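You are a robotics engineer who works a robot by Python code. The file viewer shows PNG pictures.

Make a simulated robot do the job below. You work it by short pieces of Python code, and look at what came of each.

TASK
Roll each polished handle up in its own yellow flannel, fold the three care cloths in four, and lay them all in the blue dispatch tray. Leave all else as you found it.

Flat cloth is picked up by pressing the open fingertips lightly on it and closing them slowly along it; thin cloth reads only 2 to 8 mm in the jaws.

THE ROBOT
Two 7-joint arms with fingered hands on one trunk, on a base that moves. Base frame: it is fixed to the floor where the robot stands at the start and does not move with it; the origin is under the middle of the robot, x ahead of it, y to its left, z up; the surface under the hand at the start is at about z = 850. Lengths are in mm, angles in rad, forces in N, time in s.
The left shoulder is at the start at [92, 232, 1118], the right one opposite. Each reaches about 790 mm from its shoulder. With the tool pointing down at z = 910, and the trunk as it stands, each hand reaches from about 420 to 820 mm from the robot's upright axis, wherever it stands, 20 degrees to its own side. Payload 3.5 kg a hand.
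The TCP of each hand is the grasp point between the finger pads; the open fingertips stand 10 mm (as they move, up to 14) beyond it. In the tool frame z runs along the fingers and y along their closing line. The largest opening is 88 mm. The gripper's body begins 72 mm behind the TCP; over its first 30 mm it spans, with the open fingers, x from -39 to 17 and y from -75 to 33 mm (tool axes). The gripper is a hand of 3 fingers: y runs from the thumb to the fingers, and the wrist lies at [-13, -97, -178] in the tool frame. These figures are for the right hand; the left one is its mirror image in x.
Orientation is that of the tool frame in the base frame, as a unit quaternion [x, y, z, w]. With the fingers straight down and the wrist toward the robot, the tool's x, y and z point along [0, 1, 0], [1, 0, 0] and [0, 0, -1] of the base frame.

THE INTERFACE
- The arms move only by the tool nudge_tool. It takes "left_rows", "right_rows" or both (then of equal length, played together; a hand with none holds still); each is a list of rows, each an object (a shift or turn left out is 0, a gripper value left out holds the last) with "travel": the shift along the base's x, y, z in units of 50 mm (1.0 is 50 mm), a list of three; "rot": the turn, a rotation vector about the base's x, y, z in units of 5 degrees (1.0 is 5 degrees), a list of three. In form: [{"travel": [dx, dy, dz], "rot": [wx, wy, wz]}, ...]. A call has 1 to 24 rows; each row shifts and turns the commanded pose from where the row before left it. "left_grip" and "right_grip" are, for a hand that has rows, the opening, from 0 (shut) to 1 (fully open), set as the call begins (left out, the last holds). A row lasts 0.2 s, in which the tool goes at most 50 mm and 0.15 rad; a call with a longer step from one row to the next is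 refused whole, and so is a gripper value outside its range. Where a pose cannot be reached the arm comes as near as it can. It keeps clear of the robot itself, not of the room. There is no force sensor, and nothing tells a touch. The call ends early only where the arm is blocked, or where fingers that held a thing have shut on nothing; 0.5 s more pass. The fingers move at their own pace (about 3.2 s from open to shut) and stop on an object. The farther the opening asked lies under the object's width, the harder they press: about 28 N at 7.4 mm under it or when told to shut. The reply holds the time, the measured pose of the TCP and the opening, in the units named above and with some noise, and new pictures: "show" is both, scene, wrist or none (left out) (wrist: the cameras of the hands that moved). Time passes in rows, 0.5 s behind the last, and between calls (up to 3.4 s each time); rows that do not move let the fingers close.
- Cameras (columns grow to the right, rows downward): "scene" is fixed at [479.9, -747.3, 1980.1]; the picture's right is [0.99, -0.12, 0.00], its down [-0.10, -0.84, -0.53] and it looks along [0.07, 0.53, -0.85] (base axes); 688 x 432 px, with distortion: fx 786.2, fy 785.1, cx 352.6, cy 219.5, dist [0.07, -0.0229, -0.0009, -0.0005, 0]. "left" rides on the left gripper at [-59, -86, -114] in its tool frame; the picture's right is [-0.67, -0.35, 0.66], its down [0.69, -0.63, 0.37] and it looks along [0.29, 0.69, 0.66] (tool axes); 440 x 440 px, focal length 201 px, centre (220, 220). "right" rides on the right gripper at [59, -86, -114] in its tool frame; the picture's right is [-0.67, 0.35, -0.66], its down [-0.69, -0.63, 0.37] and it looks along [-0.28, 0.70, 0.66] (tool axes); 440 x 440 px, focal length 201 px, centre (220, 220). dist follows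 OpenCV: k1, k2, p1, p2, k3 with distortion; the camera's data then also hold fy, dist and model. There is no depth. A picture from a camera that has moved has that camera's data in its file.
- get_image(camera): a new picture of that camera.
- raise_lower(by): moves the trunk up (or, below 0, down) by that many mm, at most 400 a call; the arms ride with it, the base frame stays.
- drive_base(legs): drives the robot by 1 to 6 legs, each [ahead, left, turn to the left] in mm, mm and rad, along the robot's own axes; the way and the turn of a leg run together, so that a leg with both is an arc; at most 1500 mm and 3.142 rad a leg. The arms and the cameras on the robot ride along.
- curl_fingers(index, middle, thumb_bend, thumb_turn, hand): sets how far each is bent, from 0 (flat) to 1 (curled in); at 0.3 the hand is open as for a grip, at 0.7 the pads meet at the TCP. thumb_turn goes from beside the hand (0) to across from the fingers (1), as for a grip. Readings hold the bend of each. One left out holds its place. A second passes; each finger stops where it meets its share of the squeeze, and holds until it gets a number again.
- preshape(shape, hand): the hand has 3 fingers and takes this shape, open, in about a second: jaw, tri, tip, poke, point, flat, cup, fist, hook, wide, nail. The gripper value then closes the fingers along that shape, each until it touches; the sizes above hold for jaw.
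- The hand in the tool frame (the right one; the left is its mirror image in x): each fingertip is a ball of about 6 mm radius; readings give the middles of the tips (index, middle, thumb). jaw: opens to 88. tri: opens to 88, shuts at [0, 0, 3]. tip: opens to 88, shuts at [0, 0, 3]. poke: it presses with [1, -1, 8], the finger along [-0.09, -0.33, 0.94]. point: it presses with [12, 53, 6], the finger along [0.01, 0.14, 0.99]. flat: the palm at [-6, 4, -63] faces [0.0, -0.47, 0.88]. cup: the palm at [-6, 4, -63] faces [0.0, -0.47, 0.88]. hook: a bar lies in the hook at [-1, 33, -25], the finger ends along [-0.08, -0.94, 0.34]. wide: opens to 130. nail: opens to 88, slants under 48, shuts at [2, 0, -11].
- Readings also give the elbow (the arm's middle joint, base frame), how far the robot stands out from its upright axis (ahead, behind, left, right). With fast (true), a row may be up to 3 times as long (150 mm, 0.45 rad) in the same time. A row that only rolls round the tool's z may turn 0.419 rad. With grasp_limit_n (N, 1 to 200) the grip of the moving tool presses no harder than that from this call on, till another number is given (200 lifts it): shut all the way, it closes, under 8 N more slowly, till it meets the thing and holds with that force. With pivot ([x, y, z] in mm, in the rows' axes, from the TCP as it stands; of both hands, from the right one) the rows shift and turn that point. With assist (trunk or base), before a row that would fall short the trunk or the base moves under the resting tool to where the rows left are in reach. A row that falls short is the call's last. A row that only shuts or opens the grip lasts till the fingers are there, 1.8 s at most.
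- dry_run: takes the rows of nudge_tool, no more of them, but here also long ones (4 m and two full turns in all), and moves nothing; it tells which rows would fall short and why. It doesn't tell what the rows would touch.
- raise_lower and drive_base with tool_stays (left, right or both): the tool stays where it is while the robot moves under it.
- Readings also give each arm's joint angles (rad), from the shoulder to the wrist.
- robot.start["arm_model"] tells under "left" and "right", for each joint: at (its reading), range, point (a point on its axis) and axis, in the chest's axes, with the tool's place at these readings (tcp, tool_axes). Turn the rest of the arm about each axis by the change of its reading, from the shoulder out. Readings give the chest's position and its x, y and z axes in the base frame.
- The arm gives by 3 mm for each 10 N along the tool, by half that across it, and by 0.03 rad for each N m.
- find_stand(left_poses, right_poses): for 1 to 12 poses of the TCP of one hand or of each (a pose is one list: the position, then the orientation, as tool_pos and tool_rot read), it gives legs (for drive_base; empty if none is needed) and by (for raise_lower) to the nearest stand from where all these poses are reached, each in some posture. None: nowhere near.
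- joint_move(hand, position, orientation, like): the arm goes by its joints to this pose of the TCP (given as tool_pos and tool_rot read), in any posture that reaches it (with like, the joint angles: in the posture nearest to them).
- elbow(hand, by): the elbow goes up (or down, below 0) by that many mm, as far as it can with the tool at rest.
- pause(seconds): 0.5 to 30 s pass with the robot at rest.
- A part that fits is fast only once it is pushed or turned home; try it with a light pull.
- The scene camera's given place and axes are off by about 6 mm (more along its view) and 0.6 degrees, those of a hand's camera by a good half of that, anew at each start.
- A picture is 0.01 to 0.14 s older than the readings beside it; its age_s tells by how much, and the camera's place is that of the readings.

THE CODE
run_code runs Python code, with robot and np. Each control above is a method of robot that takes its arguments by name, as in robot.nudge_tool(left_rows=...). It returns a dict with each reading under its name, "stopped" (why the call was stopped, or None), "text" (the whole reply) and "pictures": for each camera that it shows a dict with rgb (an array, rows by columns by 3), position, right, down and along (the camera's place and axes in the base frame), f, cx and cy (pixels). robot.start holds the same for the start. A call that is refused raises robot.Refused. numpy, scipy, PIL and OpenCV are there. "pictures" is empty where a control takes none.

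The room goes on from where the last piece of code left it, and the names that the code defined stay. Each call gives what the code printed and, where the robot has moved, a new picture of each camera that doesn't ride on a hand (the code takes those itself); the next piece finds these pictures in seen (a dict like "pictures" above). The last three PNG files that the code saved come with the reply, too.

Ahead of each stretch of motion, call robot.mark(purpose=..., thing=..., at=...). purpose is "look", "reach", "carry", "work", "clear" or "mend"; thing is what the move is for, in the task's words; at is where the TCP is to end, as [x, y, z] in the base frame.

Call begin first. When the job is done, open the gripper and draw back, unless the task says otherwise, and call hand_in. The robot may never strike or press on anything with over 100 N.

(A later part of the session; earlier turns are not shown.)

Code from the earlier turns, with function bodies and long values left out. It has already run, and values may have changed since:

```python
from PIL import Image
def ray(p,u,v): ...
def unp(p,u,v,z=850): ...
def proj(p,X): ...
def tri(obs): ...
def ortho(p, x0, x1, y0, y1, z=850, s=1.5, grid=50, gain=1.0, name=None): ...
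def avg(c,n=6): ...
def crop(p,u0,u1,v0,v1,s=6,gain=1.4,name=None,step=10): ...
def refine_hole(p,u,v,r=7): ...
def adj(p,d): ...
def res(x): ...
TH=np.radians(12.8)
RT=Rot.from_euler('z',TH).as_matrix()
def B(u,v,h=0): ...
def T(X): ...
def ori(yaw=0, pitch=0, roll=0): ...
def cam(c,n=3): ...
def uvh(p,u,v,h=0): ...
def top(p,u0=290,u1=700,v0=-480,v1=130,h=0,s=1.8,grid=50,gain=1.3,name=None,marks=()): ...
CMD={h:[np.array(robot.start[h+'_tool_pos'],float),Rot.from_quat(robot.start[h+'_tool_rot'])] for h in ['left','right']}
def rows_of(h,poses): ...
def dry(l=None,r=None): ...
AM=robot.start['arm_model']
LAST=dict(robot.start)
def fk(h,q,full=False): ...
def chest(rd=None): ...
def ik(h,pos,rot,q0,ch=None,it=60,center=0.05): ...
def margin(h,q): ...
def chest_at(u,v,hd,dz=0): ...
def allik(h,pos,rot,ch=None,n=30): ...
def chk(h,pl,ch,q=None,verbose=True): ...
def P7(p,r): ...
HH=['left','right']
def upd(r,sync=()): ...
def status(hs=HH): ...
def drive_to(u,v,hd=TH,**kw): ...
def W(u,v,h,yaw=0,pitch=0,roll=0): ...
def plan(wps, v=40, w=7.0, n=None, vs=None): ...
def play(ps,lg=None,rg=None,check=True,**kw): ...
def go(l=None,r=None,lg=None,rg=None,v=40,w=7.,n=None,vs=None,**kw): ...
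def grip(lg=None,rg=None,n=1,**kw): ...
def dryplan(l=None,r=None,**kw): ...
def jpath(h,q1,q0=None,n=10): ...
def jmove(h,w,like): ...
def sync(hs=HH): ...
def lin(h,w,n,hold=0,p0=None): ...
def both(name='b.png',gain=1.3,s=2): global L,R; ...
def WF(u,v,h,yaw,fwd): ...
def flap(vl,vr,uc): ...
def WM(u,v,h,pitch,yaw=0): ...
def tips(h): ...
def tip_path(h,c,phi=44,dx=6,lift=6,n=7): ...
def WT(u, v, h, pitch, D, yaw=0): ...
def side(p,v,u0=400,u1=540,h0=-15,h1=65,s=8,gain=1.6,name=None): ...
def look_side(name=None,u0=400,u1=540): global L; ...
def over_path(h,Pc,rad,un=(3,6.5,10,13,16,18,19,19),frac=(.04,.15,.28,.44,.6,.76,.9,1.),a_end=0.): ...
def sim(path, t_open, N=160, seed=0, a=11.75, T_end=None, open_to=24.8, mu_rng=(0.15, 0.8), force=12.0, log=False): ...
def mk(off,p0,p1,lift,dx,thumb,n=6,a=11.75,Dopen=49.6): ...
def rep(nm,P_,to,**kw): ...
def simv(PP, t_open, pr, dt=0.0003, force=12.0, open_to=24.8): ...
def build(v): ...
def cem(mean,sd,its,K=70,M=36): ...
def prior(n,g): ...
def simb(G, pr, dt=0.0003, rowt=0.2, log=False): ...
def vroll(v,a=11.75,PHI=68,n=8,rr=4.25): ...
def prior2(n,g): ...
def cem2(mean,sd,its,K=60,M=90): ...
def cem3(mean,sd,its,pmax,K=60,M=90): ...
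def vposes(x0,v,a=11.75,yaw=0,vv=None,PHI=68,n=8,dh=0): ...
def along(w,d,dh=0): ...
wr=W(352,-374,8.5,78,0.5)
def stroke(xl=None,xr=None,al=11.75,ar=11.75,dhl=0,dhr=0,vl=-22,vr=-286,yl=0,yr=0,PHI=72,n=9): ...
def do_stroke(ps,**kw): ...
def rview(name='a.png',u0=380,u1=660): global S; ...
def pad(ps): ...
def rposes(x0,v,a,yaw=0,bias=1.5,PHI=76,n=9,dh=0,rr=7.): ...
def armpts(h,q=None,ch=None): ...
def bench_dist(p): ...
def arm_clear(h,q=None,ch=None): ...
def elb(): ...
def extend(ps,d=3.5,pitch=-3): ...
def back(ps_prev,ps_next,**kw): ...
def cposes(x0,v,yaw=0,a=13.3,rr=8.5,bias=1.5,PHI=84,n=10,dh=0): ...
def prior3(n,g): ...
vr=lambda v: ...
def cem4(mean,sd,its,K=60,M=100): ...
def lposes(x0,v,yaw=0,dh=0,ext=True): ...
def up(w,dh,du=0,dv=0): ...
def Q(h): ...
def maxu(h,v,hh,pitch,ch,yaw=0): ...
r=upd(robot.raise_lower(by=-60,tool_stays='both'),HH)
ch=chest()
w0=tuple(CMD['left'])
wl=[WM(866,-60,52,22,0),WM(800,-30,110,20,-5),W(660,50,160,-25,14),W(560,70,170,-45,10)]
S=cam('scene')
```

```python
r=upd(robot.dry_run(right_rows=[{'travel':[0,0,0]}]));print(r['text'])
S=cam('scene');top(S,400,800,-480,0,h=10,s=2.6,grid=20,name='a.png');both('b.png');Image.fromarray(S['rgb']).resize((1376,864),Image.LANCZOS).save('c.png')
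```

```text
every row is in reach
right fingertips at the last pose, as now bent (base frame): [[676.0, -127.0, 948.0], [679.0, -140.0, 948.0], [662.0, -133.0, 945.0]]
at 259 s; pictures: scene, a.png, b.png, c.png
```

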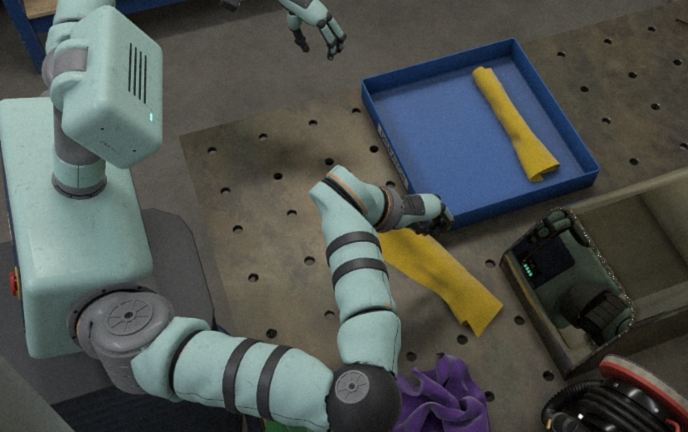

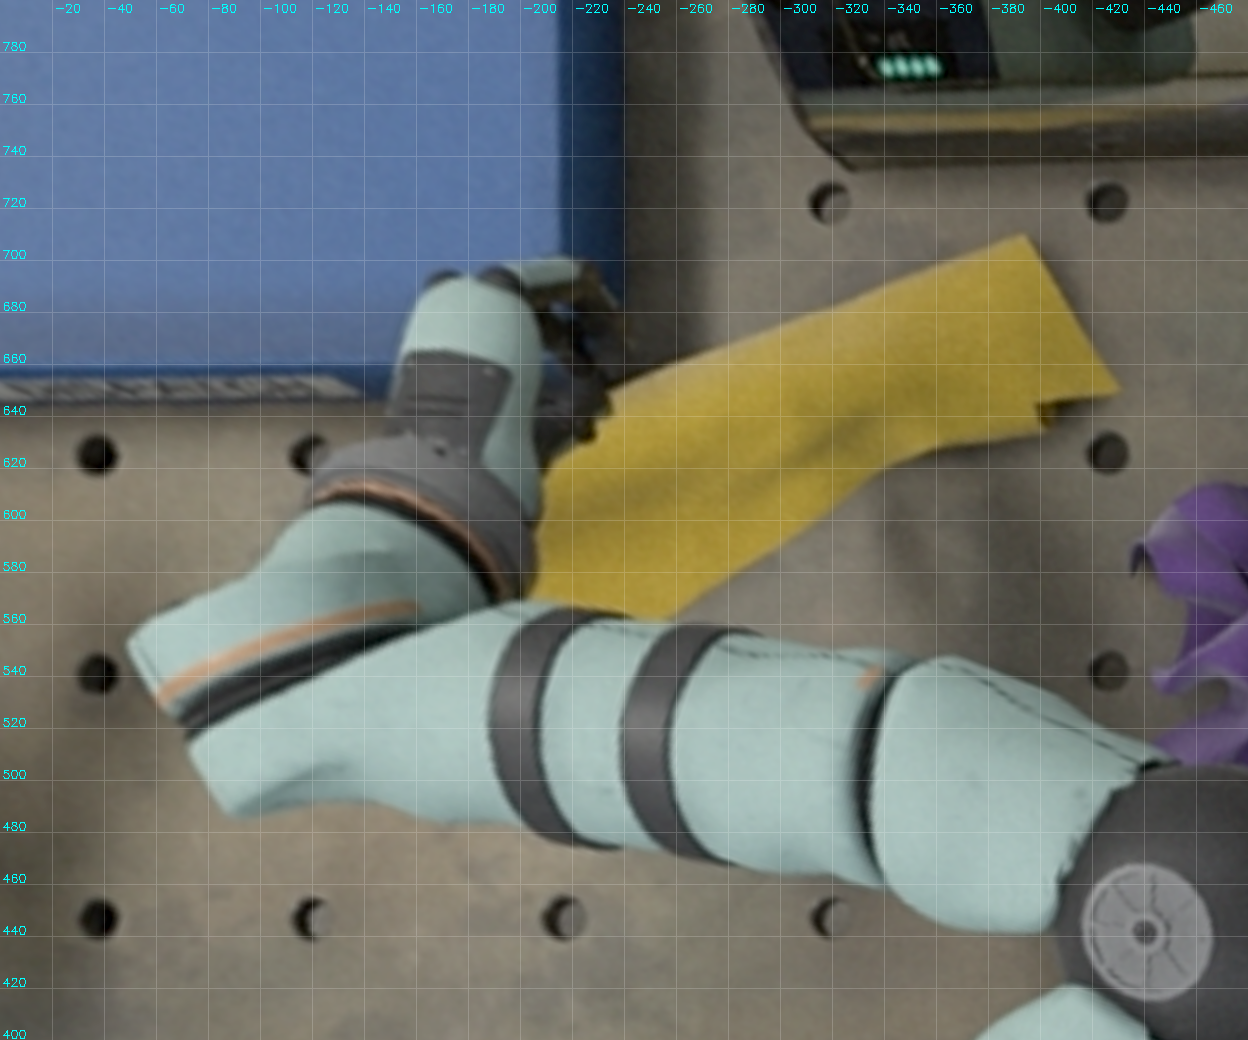

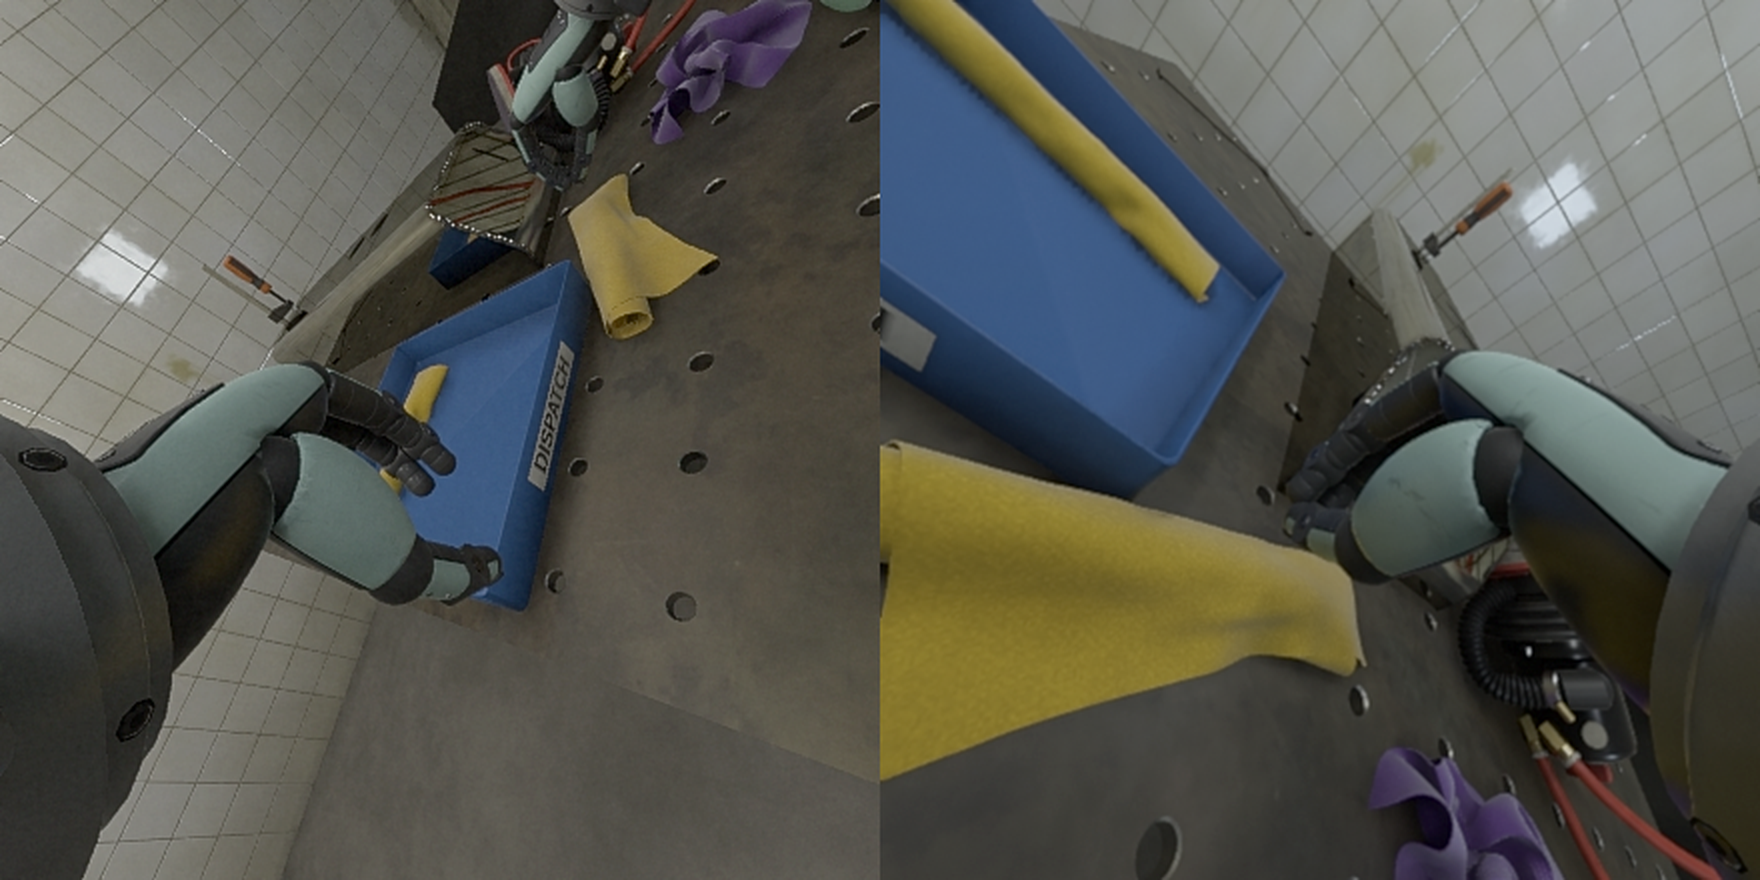

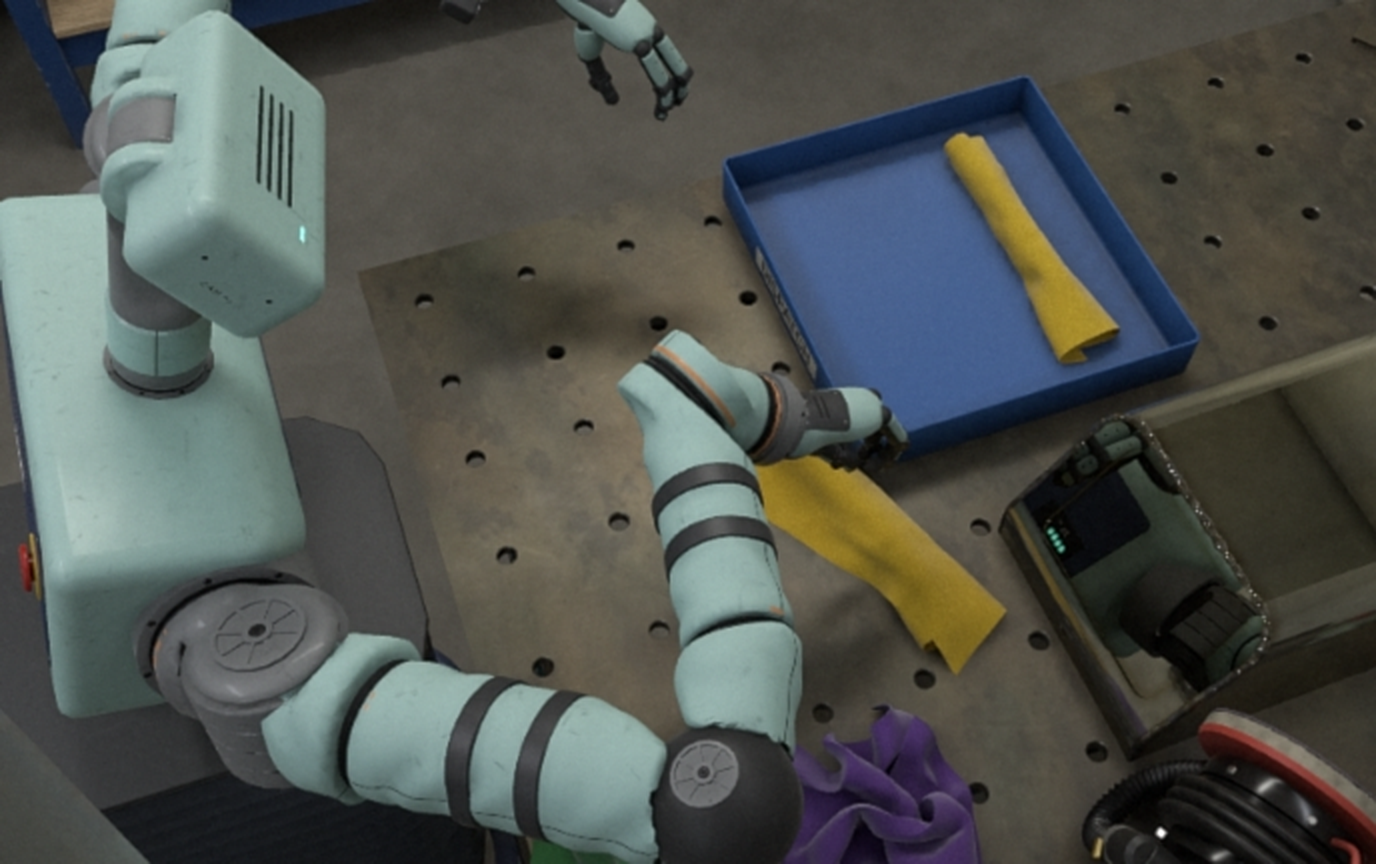

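```python
S=cam('scene',6);L=cam('left',6);R=cam('right',6)
crop(L,270,370,75,185,s=10,gain=1.5,name='a.png')
top(R,520,740,-450,-130,h=20,s=4,grid=20,name='b.png',gain=1.2)
im=top(S,520,740,-450,-130,h=20,s=4,grid=0,gain=1.0).astype(float)
g=im[...,0]*.6+im[...,1]*.4;g=np.clip((g-90)/(190-90),0,1)*255
Image.fromarray(g.astype(np.uint8)).save('c.png')
```

```text
at 259 s; pictures: a.png, b.png, c.png
```

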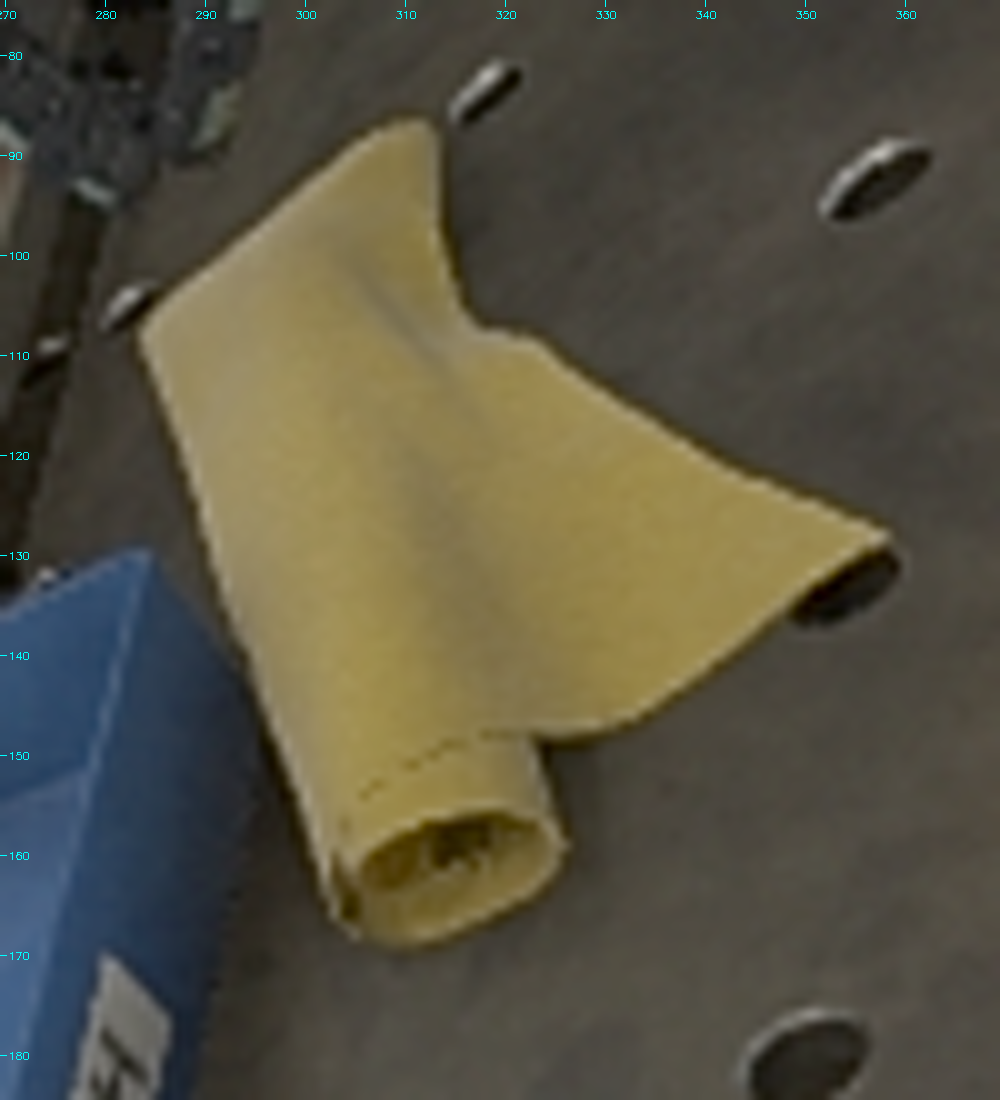

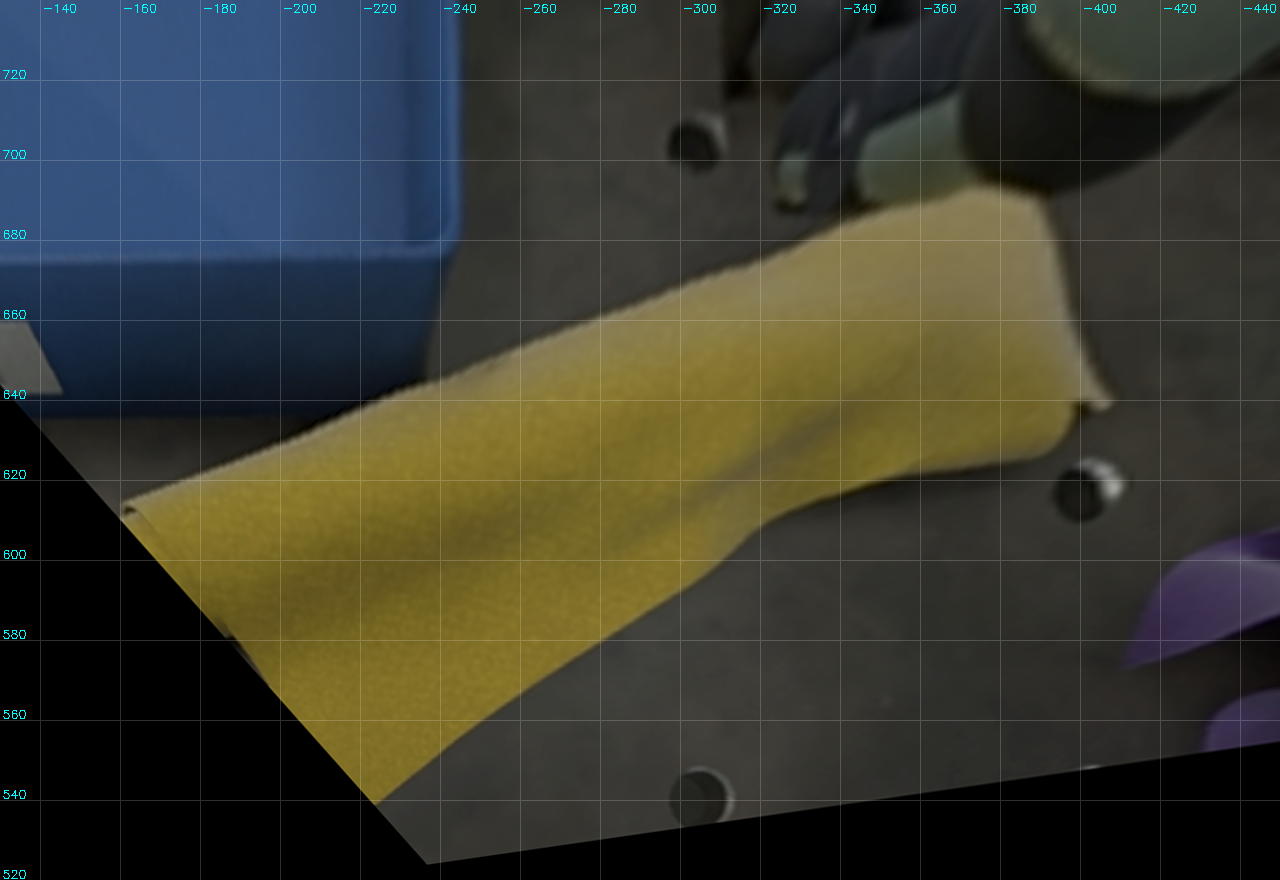

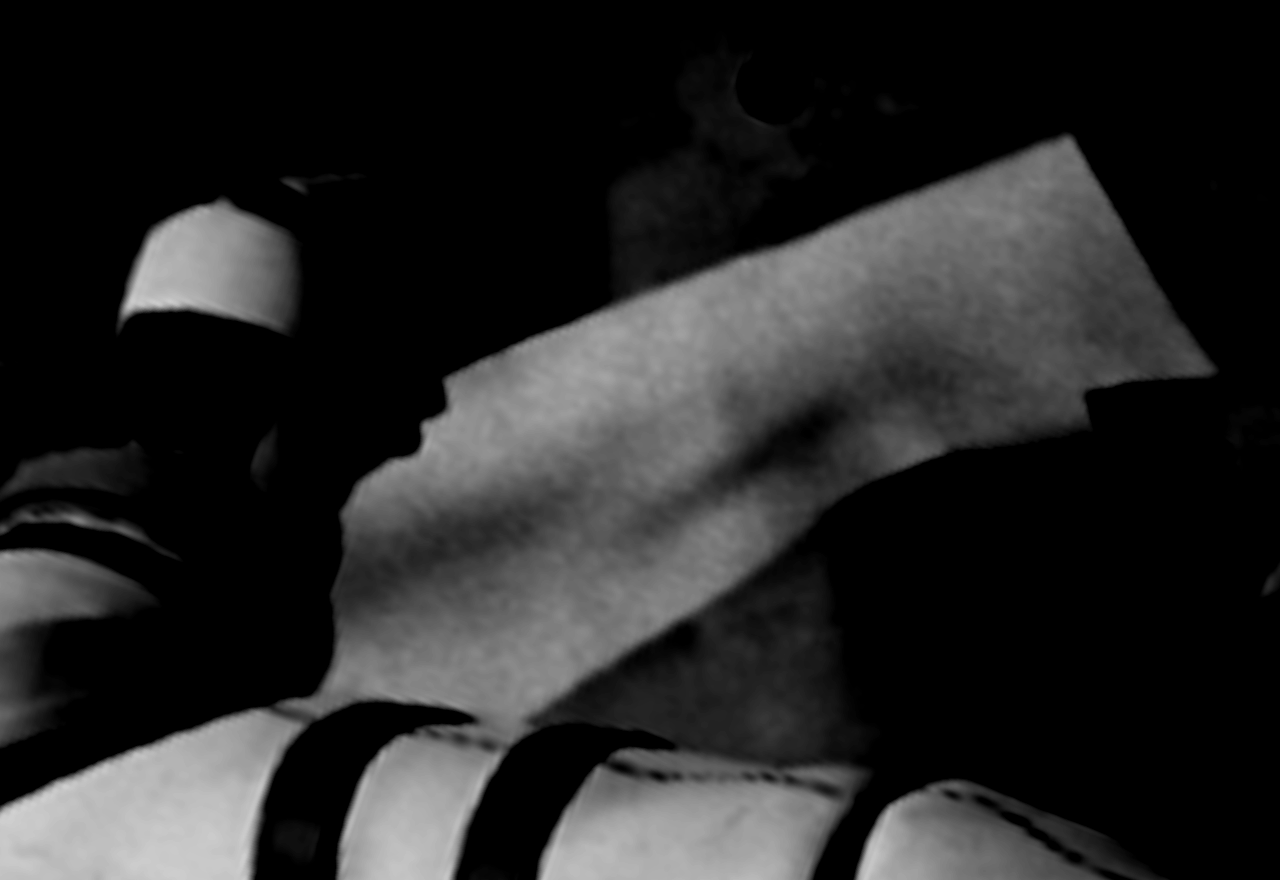

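```python
print('left end',uvh(L,314,162.5,13).round(),'tail corner',uvh(L,358,128.5,1).round(),'rear of end',uvh(L,326,159,13).round(),'front of end',uvh(L,303,165,13).round())
def trace(h,ws,ch=None,q=None):
    q=Q(h) if q is None else q;worst=[0,0,9,999]
    for w in ws:
        q,e,a,el=ik(h,w[0],w[1],q,ch,it=40)
        worst=[max(worst[0],e),max(worst[1],a),min(worst[2],margin(h,q).min()),min(worst[3],arm_clear(h,q,ch))]
    return np.round(worst,2),q
for h,x0,v in [('right',530,-170),('right',500,-130),('right',560,-240),('right',585,-300),('left',500,-130),('left',530,-100),('left',480,-150)]:
    print(h,x0,v,trace(h,lposes(x0,v),q=None if h=='right' else np.array([1.953,1.218,-1.382,2.375,1.532,-1.881,2.346]))[0])
print(AM['right']['range'])
```

```text
left end [ 598. -161.   13.] tail corner [ 538. -219.    1.] rear of end [ 578. -160.   13.] front of end [ 618. -163.   13.]
right 530 -170 [211.98   0.53   0.02   0.  ]
right 500 -130 [ 16.35   0.51   0.02 124.07]
right 560 -240 [121.81   0.28   0.02   0.  ]
right 585 -300 [14.42  0.04  0.02  0.  ]
left 500 -130 [ 16.18   0.5    0.02 124.02]
left 530 -100 [ 13.9    0.3    0.02 114.34]
left 480 -150 [ 17.14   0.53   0.02 124.71]
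[[-1.15192, 2.96706], [-0.40143, 2.56563], [-2.56563, 2.56563], [0.03491, 2.51327], [-2.86234, 2.86234], [-2.86234, 2.86234], [-3.00197, 3.00197]]
at 259 s; pictures: none, as the robot has not moved
```

```python
print(chest(robot.start));print(RT.T@chest()[1],T(chest()[0]))
for bu,dz in [(65,5),(65,60),(65,110),(45,30),(45,60),(20,5)]:
    ch=chest_at(bu,-135,TH,dz)
    print('base',bu,dz,'tray L',maxu('left',-62,40,25,ch),'R',maxu('right',-90,40,25,ch))
    for h,x0,v in [('right',530,-170),('right',530,-280),('right',560,-280),('left',510,-130)]:
        print('   ',h,x0,v,trace(h,lposes(x0,v),ch,q=np.array([1.524,0.977,-1.494,2.03,1.056,-1.651,2.264]))[0])
```

```text
(array([  32.6,   -1.1, 1101.5]), array([[ 0.98,  0.  ,  0.2 ],
       [ 0.  ,  1.  , -0.  ],
       [-0.2 ,  0.  ,  0.98]]))
[[ 0.96 -0.    0.28]
 [ 0.    1.    0.  ]
 [-0.28 -0.    0.96]] [ 121.3  -131.85  189.2 ]
base 65 5 tray L (880, 0.4, 0.44) R (835, 0.35, 0.38)
    right 530 -170 [169.7    0.35   0.02   6.49]
    right 530 -280 [98.76  0.21  0.02  1.68]
    right 560 -280 [0.   0.   0.1  0.64]
    left 510 -130 [232.8    0.52   0.02   0.  ]
base 65 60 tray L (865, 0.44, 0.48) R (820, 0.36, 0.4)
    right 530 -170 [ 0.    0.    0.21 41.9 ]
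    right 530 -280 [ 0.    0.    0.14 47.59]
    right 560 -280 [ 0.    0.    0.22 51.4 ]
    left 510 -130 [121.73   0.24   0.02  47.33]
base 65 110 tray L (850, 0.39, 0.43) R (800, 0.36, 0.43)
    right 530 -170 [ 0.    0.    0.46 76.32]
    right 530 -280 [ 0.    0.    0.28 94.34]
    right 560 -280 [ 0.    0.    0.35 94.28]
    left 510 -130 [ 0.    0.    0.43 77.84]
base 45 30 tray L (855, 0.39, 0.43) R (810, 0.32, 0.36)
    right 530 -170 [80.85  0.15  0.02 26.71]
    right 530 -280 [ 0.    0.    0.12 34.37]
    right 560 -280 [ 0.    0.    0.21 37.8 ]
    left 510 -130 [136.37   0.27   0.02  32.21]
base 45 60 tray L (845, 0.44, 0.48) R (800, 0.36, 0.4)
    right 530 -170 [ 0.    0.    0.38 48.81]
    right 530 -280 [ 0.    0.    0.19 59.96]
    right 560 -280 [ 0.    0.    0.28 63.54]
    left 510 -130 [ 0.    0.    0.37 51.1 ]
base 20 5 tray L (835, 0.4, 0.44) R (790, 0.35, 0.38)
    right 530 -170 [ 0.    0.    0.26 19.94]
    right 530 -280 [ 0.    0.    0.15 30.06]
    right 560 -280 [ 0.    0.    0.24 37.25]
    left 510 -130 [100.18   0.19   0.02  25.84]
at 259 s; pictures: none, as the robot has not moved
```

```python
g2=WM(638,-283,12,5,16)
robot.mark(purpose='mend',thing='dropped rolled flannel 2: pick it up again',at=g2[0].tolist())
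r=upd(robot.raise_lower(by=125,tool_stays='both'),HH);print(r['stopped'],LAST['trunk travel left (down, up)'],T(chest()[0]),(RT.T@chest()[1])[:,0])
go(r=[up(g2,42)],rg=48,n=7)
status();elb()
S=cam('scene');R=cam('right');L=cam('left')
im=np.vstack([top(S,540,740,-450,-130,h=20,s=3,grid=20,gain=1.2),top(R,540,740,-450,-130,h=20,s=3,grid=20,gain=1.2)]);Image.fromarray(im).save('a.png');both('b.png')
```

```text
the held thing left the tool; the commanded pose is now the measured one [-126.0, 328.0] [ 120.91 -131.76  189.2 ] [ 0.96  0.   -0.28]
left uvh [560.2  69.7 169.1] err [ 0.2 -0.2  0. ] rot err [0. 0. 0.] gap 37.0 bend [0.54, 0.54, 0.53, 1.0] 
     tips [[573.4, 48.5, 170.4], [583.4, 58.6, 170.8], [543.2, 86.5, 162.5]] q [1.745, 1.702, -1.065, 2.147, 2.136, -1.028, 0.428]
right uvh [ 637.8 -283.    56.9] err [ 0.1  0.  -0.1] rot err [-0.   0.1 -0. ] gap 47.8 bend [0.48, 0.48, 0.49, 1.0] 
     tips [[665.7, -269.7, 56.5], [669.5, -283.1, 56.5], [608.3, -291.0, 52.9]] q [1.689, 1.269, -1.237, 2.056, 1.443, -1.299, 1.421]
elbows [array([280., 373., 282.]), array([ 392., -578.,  236.])] [252, 216]
at 261 s; pictures: scene, a.png, b.png
```

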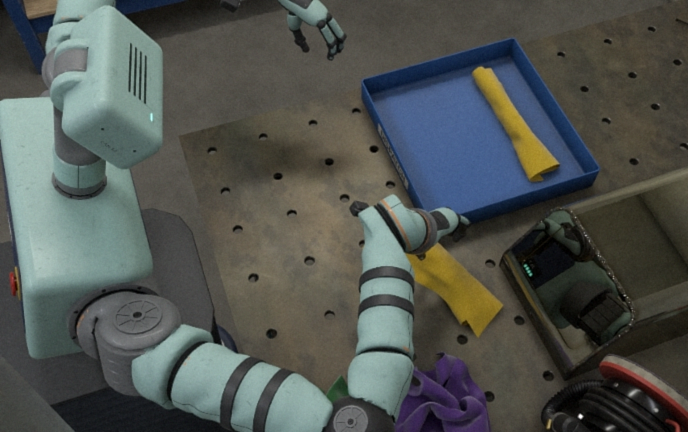

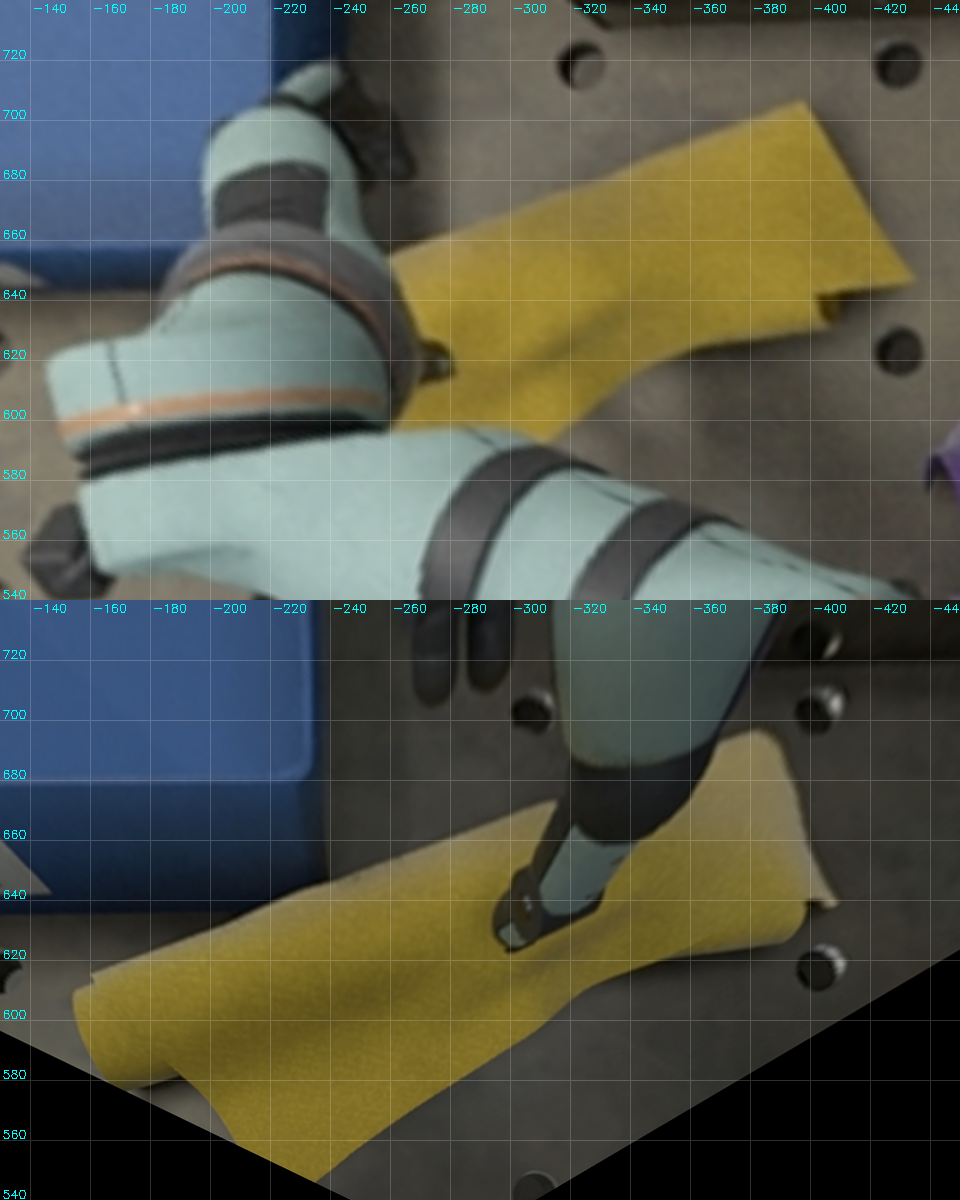

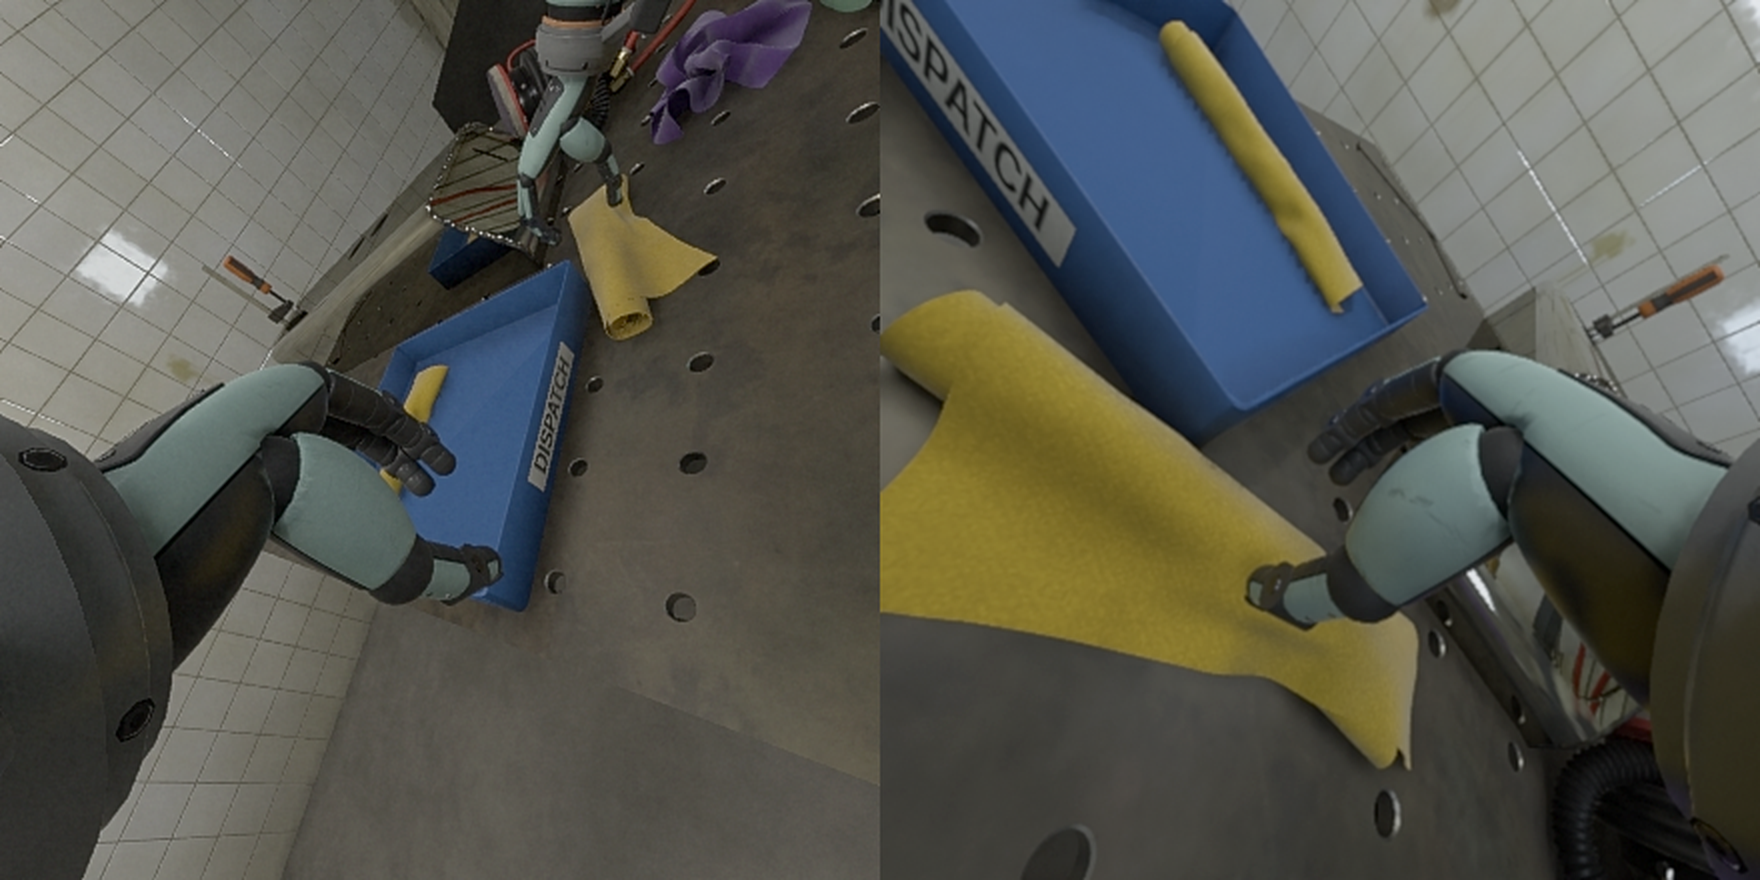

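```python
r=upd(robot.raise_lower(by=125,tool_stays='both'),HH);print(r['stopped'],LAST['trunk travel left (down, up)'],T(chest()[0]),(RT.T@chest()[1])[:,0])
status();elb()
g2=WM(638.5,-281,11.8,4,17)
go(r=[g2],v=12)
grip(rg=0,n=6,grasp_limit_n=14)
status();both('b.png')
```

```text
None [-251.0, 203.0] [  69.39 -131.95  324.1 ] [ 0.99  0.   -0.11]
left uvh [560.1  69.8 168.4] err [0. 0. 0.] rot err [0. 0. 0.] gap 37.0 bend [0.54, 0.54, 0.53, 1.0] 
     tips [[573.3, 48.5, 169.6], [583.3, 58.6, 170.0], [543.1, 86.5, 161.9]] q [1.37, 1.471, -1.288, 2.042, 1.714, -0.668, 0.323]
right uvh [ 637.4 -283.3   55.7] err [0. 0. 0.] rot err [0. 0. 0.] gap 47.6 bend [0.48, 0.48, 0.49, 1.0] 
     tips [[665.2, -269.9, 55.3], [669.1, -283.4, 55.3], [607.9, -291.1, 51.7]] q [1.318, 1.005, -1.382, 1.759, 1.049, -1.0, 1.358]
elbows [array([273., 365., 378.]), array([ 366., -550.,  304.])] [333, 227]
left uvh [559.8  69.9 169.4] err [-0.3  0.2  1. ] rot err [-0.1 -0.  -0. ] gap 37.0 bend [0.54, 0.54, 0.53, 1.0] 
     tips [[573.0, 48.7, 170.7], [583.0, 58.8, 171.1], [542.8, 86.6, 162.8]] q [1.372, 1.473, -1.286, 2.044, 1.716, -0.668, 0.323]
right uvh [ 639.2 -281.3   16.8] err [ 0.9 -0.2  2. ] rot err [-0.1  0.2  0. ] gap 11.6 bend [0.67, 0.67, 0.58, 1.0] 
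     tips [[647.6, -272.5, 13.3], [650.9, -286.5, 12.7], [617.8, -288.8, 12.0]] q [1.258, 0.946, -1.396, 1.676, 0.99, -0.935, 1.316]
at 270 s; pictures: scene, b.png
```

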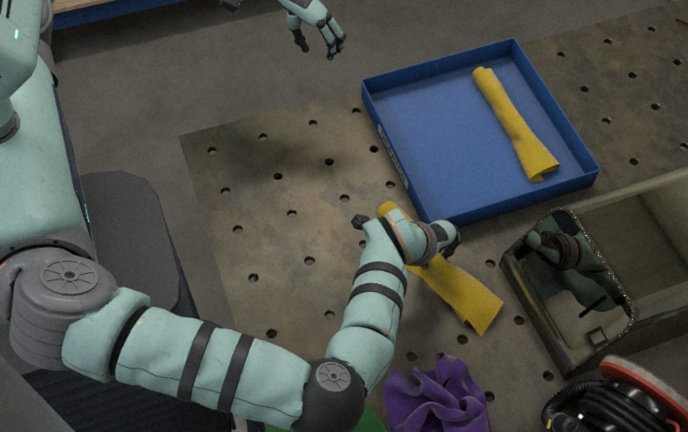

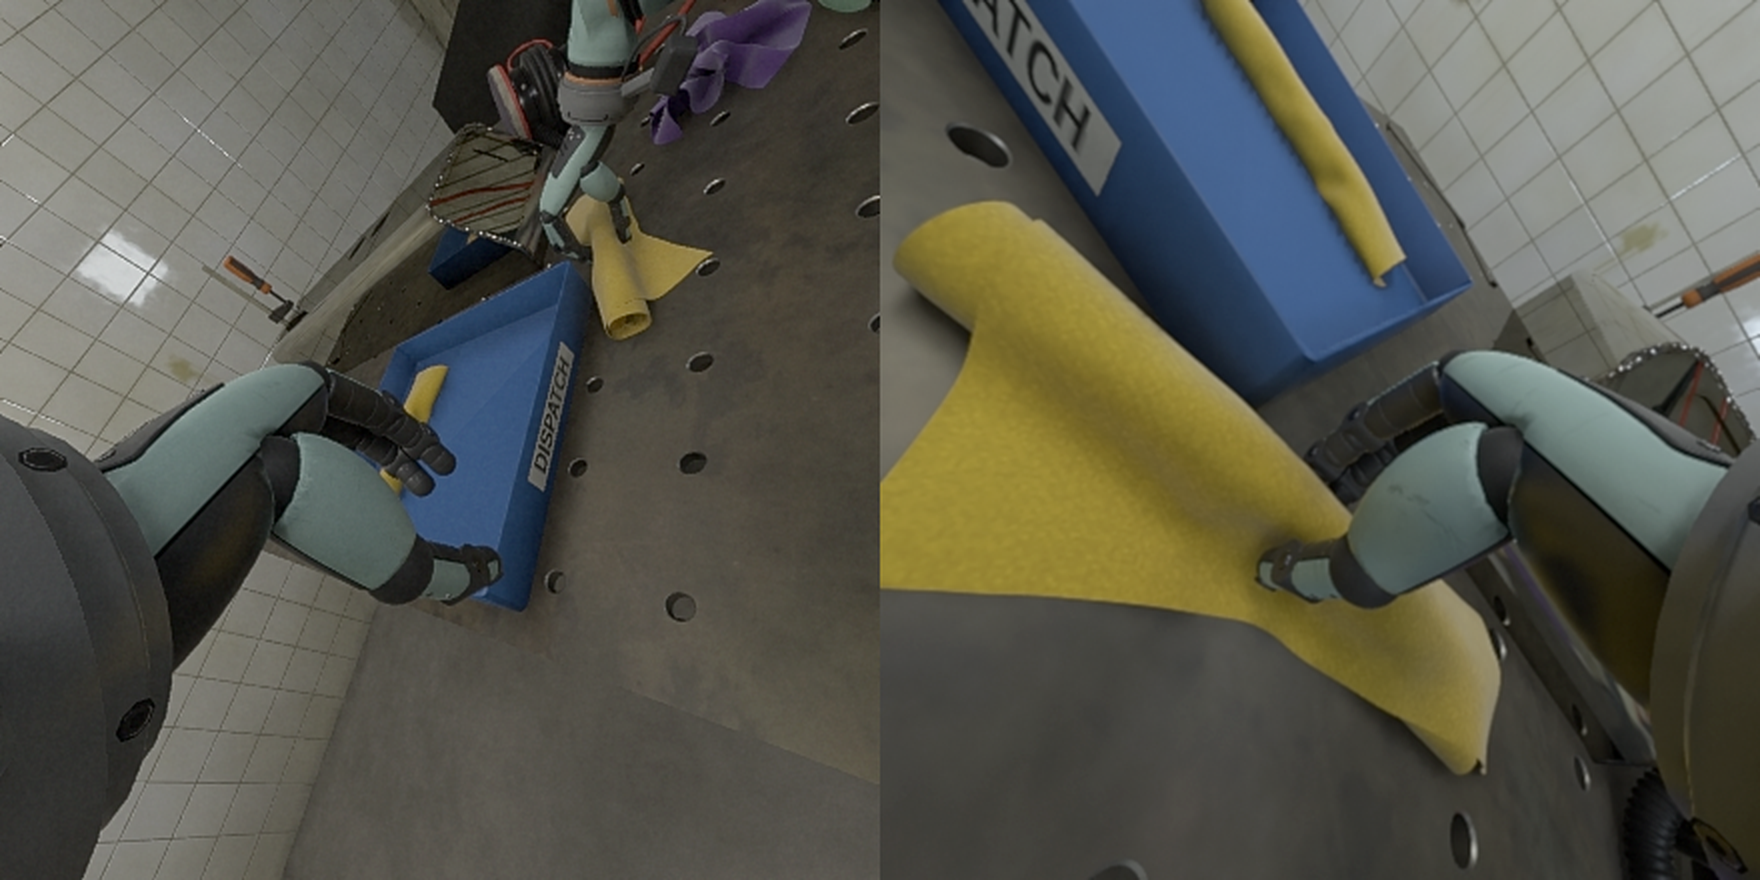

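```python
robot.mark(purpose='mend',thing='rolled flannel 2: tuck the loose flap under',at=B(510,-215,15).tolist())
go(r=[WM(630,-283,24,4,16),WM(575,-225,68,2,0)],vs=[8,20])
status()
S=cam('scene',1);L=cam('left',1);R=cam('right',1)
Image.fromarray(np.hstack([L['rgb'],R['rgb']])).resize((1760,880),Image.LANCZOS).save('b.png');top(S,450,700,-450,-30,h=65,s=3,grid=20,name='a.png')
```

```text
left uvh [560.1  70.5 169. ] err [0.1 0.7 0.6] rot err [-0.1 -0.  -0. ] gap 37.0 bend [0.54, 0.54, 0.53, 1.0] 
     tips [[573.4, 49.3, 170.3], [583.4, 59.3, 170.7], [543.2, 87.2, 162.4]] q [1.37, 1.473, -1.288, 2.042, 1.714, -0.667, 0.321]
right uvh [ 575.9 -225.    72.7] err [1.  0.  1.7] rot err [-0.1 -0.1  0.2] gap 9.1 bend [0.66, 0.66, 0.58, 1.0] 
     tips [[585.0, -221.3, 68.9], [585.0, -233.9, 67.8], [553.1, -226.0, 68.6]] q [1.389, 0.86, -1.384, 1.958, 1.176, -1.578, 2.012]
at 272 s; pictures: scene, b.png, a.png
```

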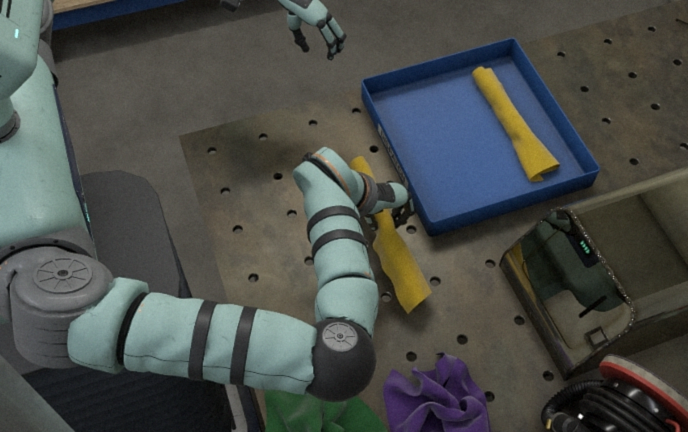

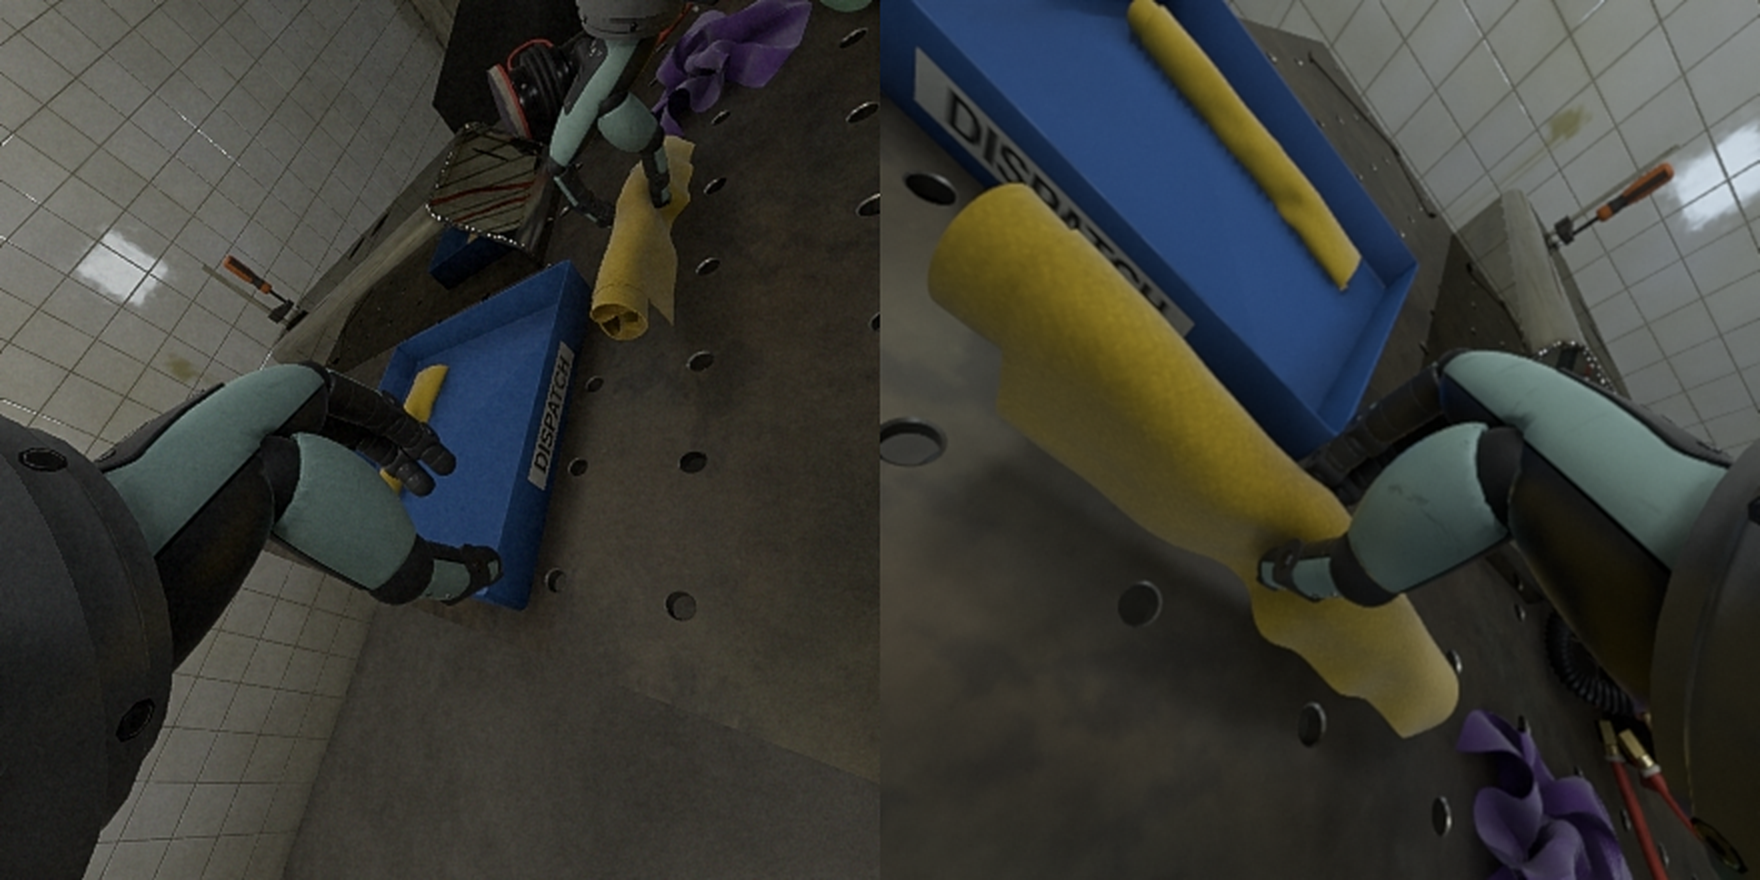

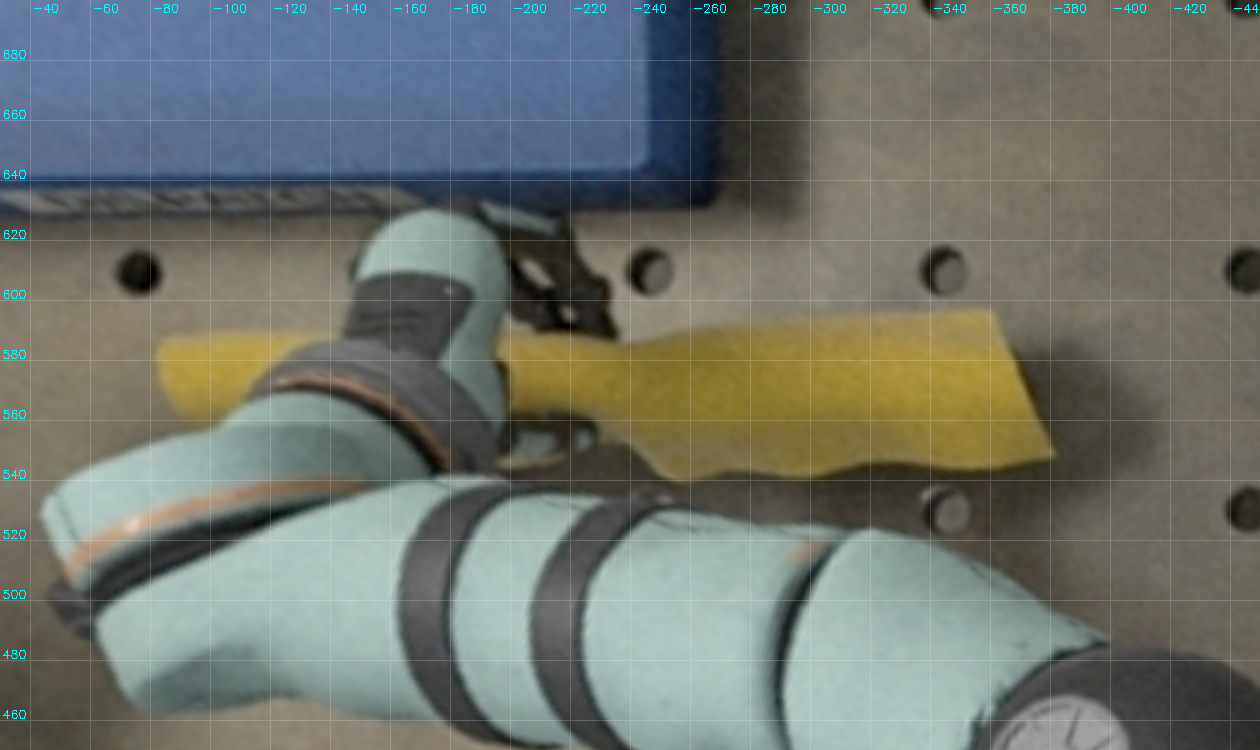

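```python
robot.mark(purpose='carry',thing='rolled flannel 2 to the blue dispatch tray',at=B(815,-67,20).tolist())
r=upd(robot.raise_lower(by=-125,tool_stays='both'),HH);print(r['stopped'],LAST['right_finger_gap'])
assert r['stopped'] is None and LAST['right_finger_gap']>4
wr=[WM(600,-185,118,6,0),WM(720,-85,122,14,0),WM(835,-67,88,22,0),WM(846,-67,58,23,0),WM(832,-67,36,21,0),WM(813,-67,17,17,0)]
go(r=wr,vs=[30,40,35,14,10,8])
status()
S=cam('scene',1);L=cam('left',1);R=cam('right',1)
Image.fromarray(np.hstack([L['rgb'],R['rgb']])).resize((1760,880),Image.LANCZOS).save('b.png');top(S,620,980,-300,150,h=15,s=3,grid=20,name='a.png')
```

```text
None 0.0
Traceback (most recent call last):
  File "code88", line 4, in <module>
    assert r['stopped'] is None and LAST['right_finger_gap']>4
           ^^^^^^^^^^^^^^^^^^^^^^^^^^^^^^^^^^^^^^^^^^^^^^^^^^^
AssertionError
at 275 s; pictures: scene
```

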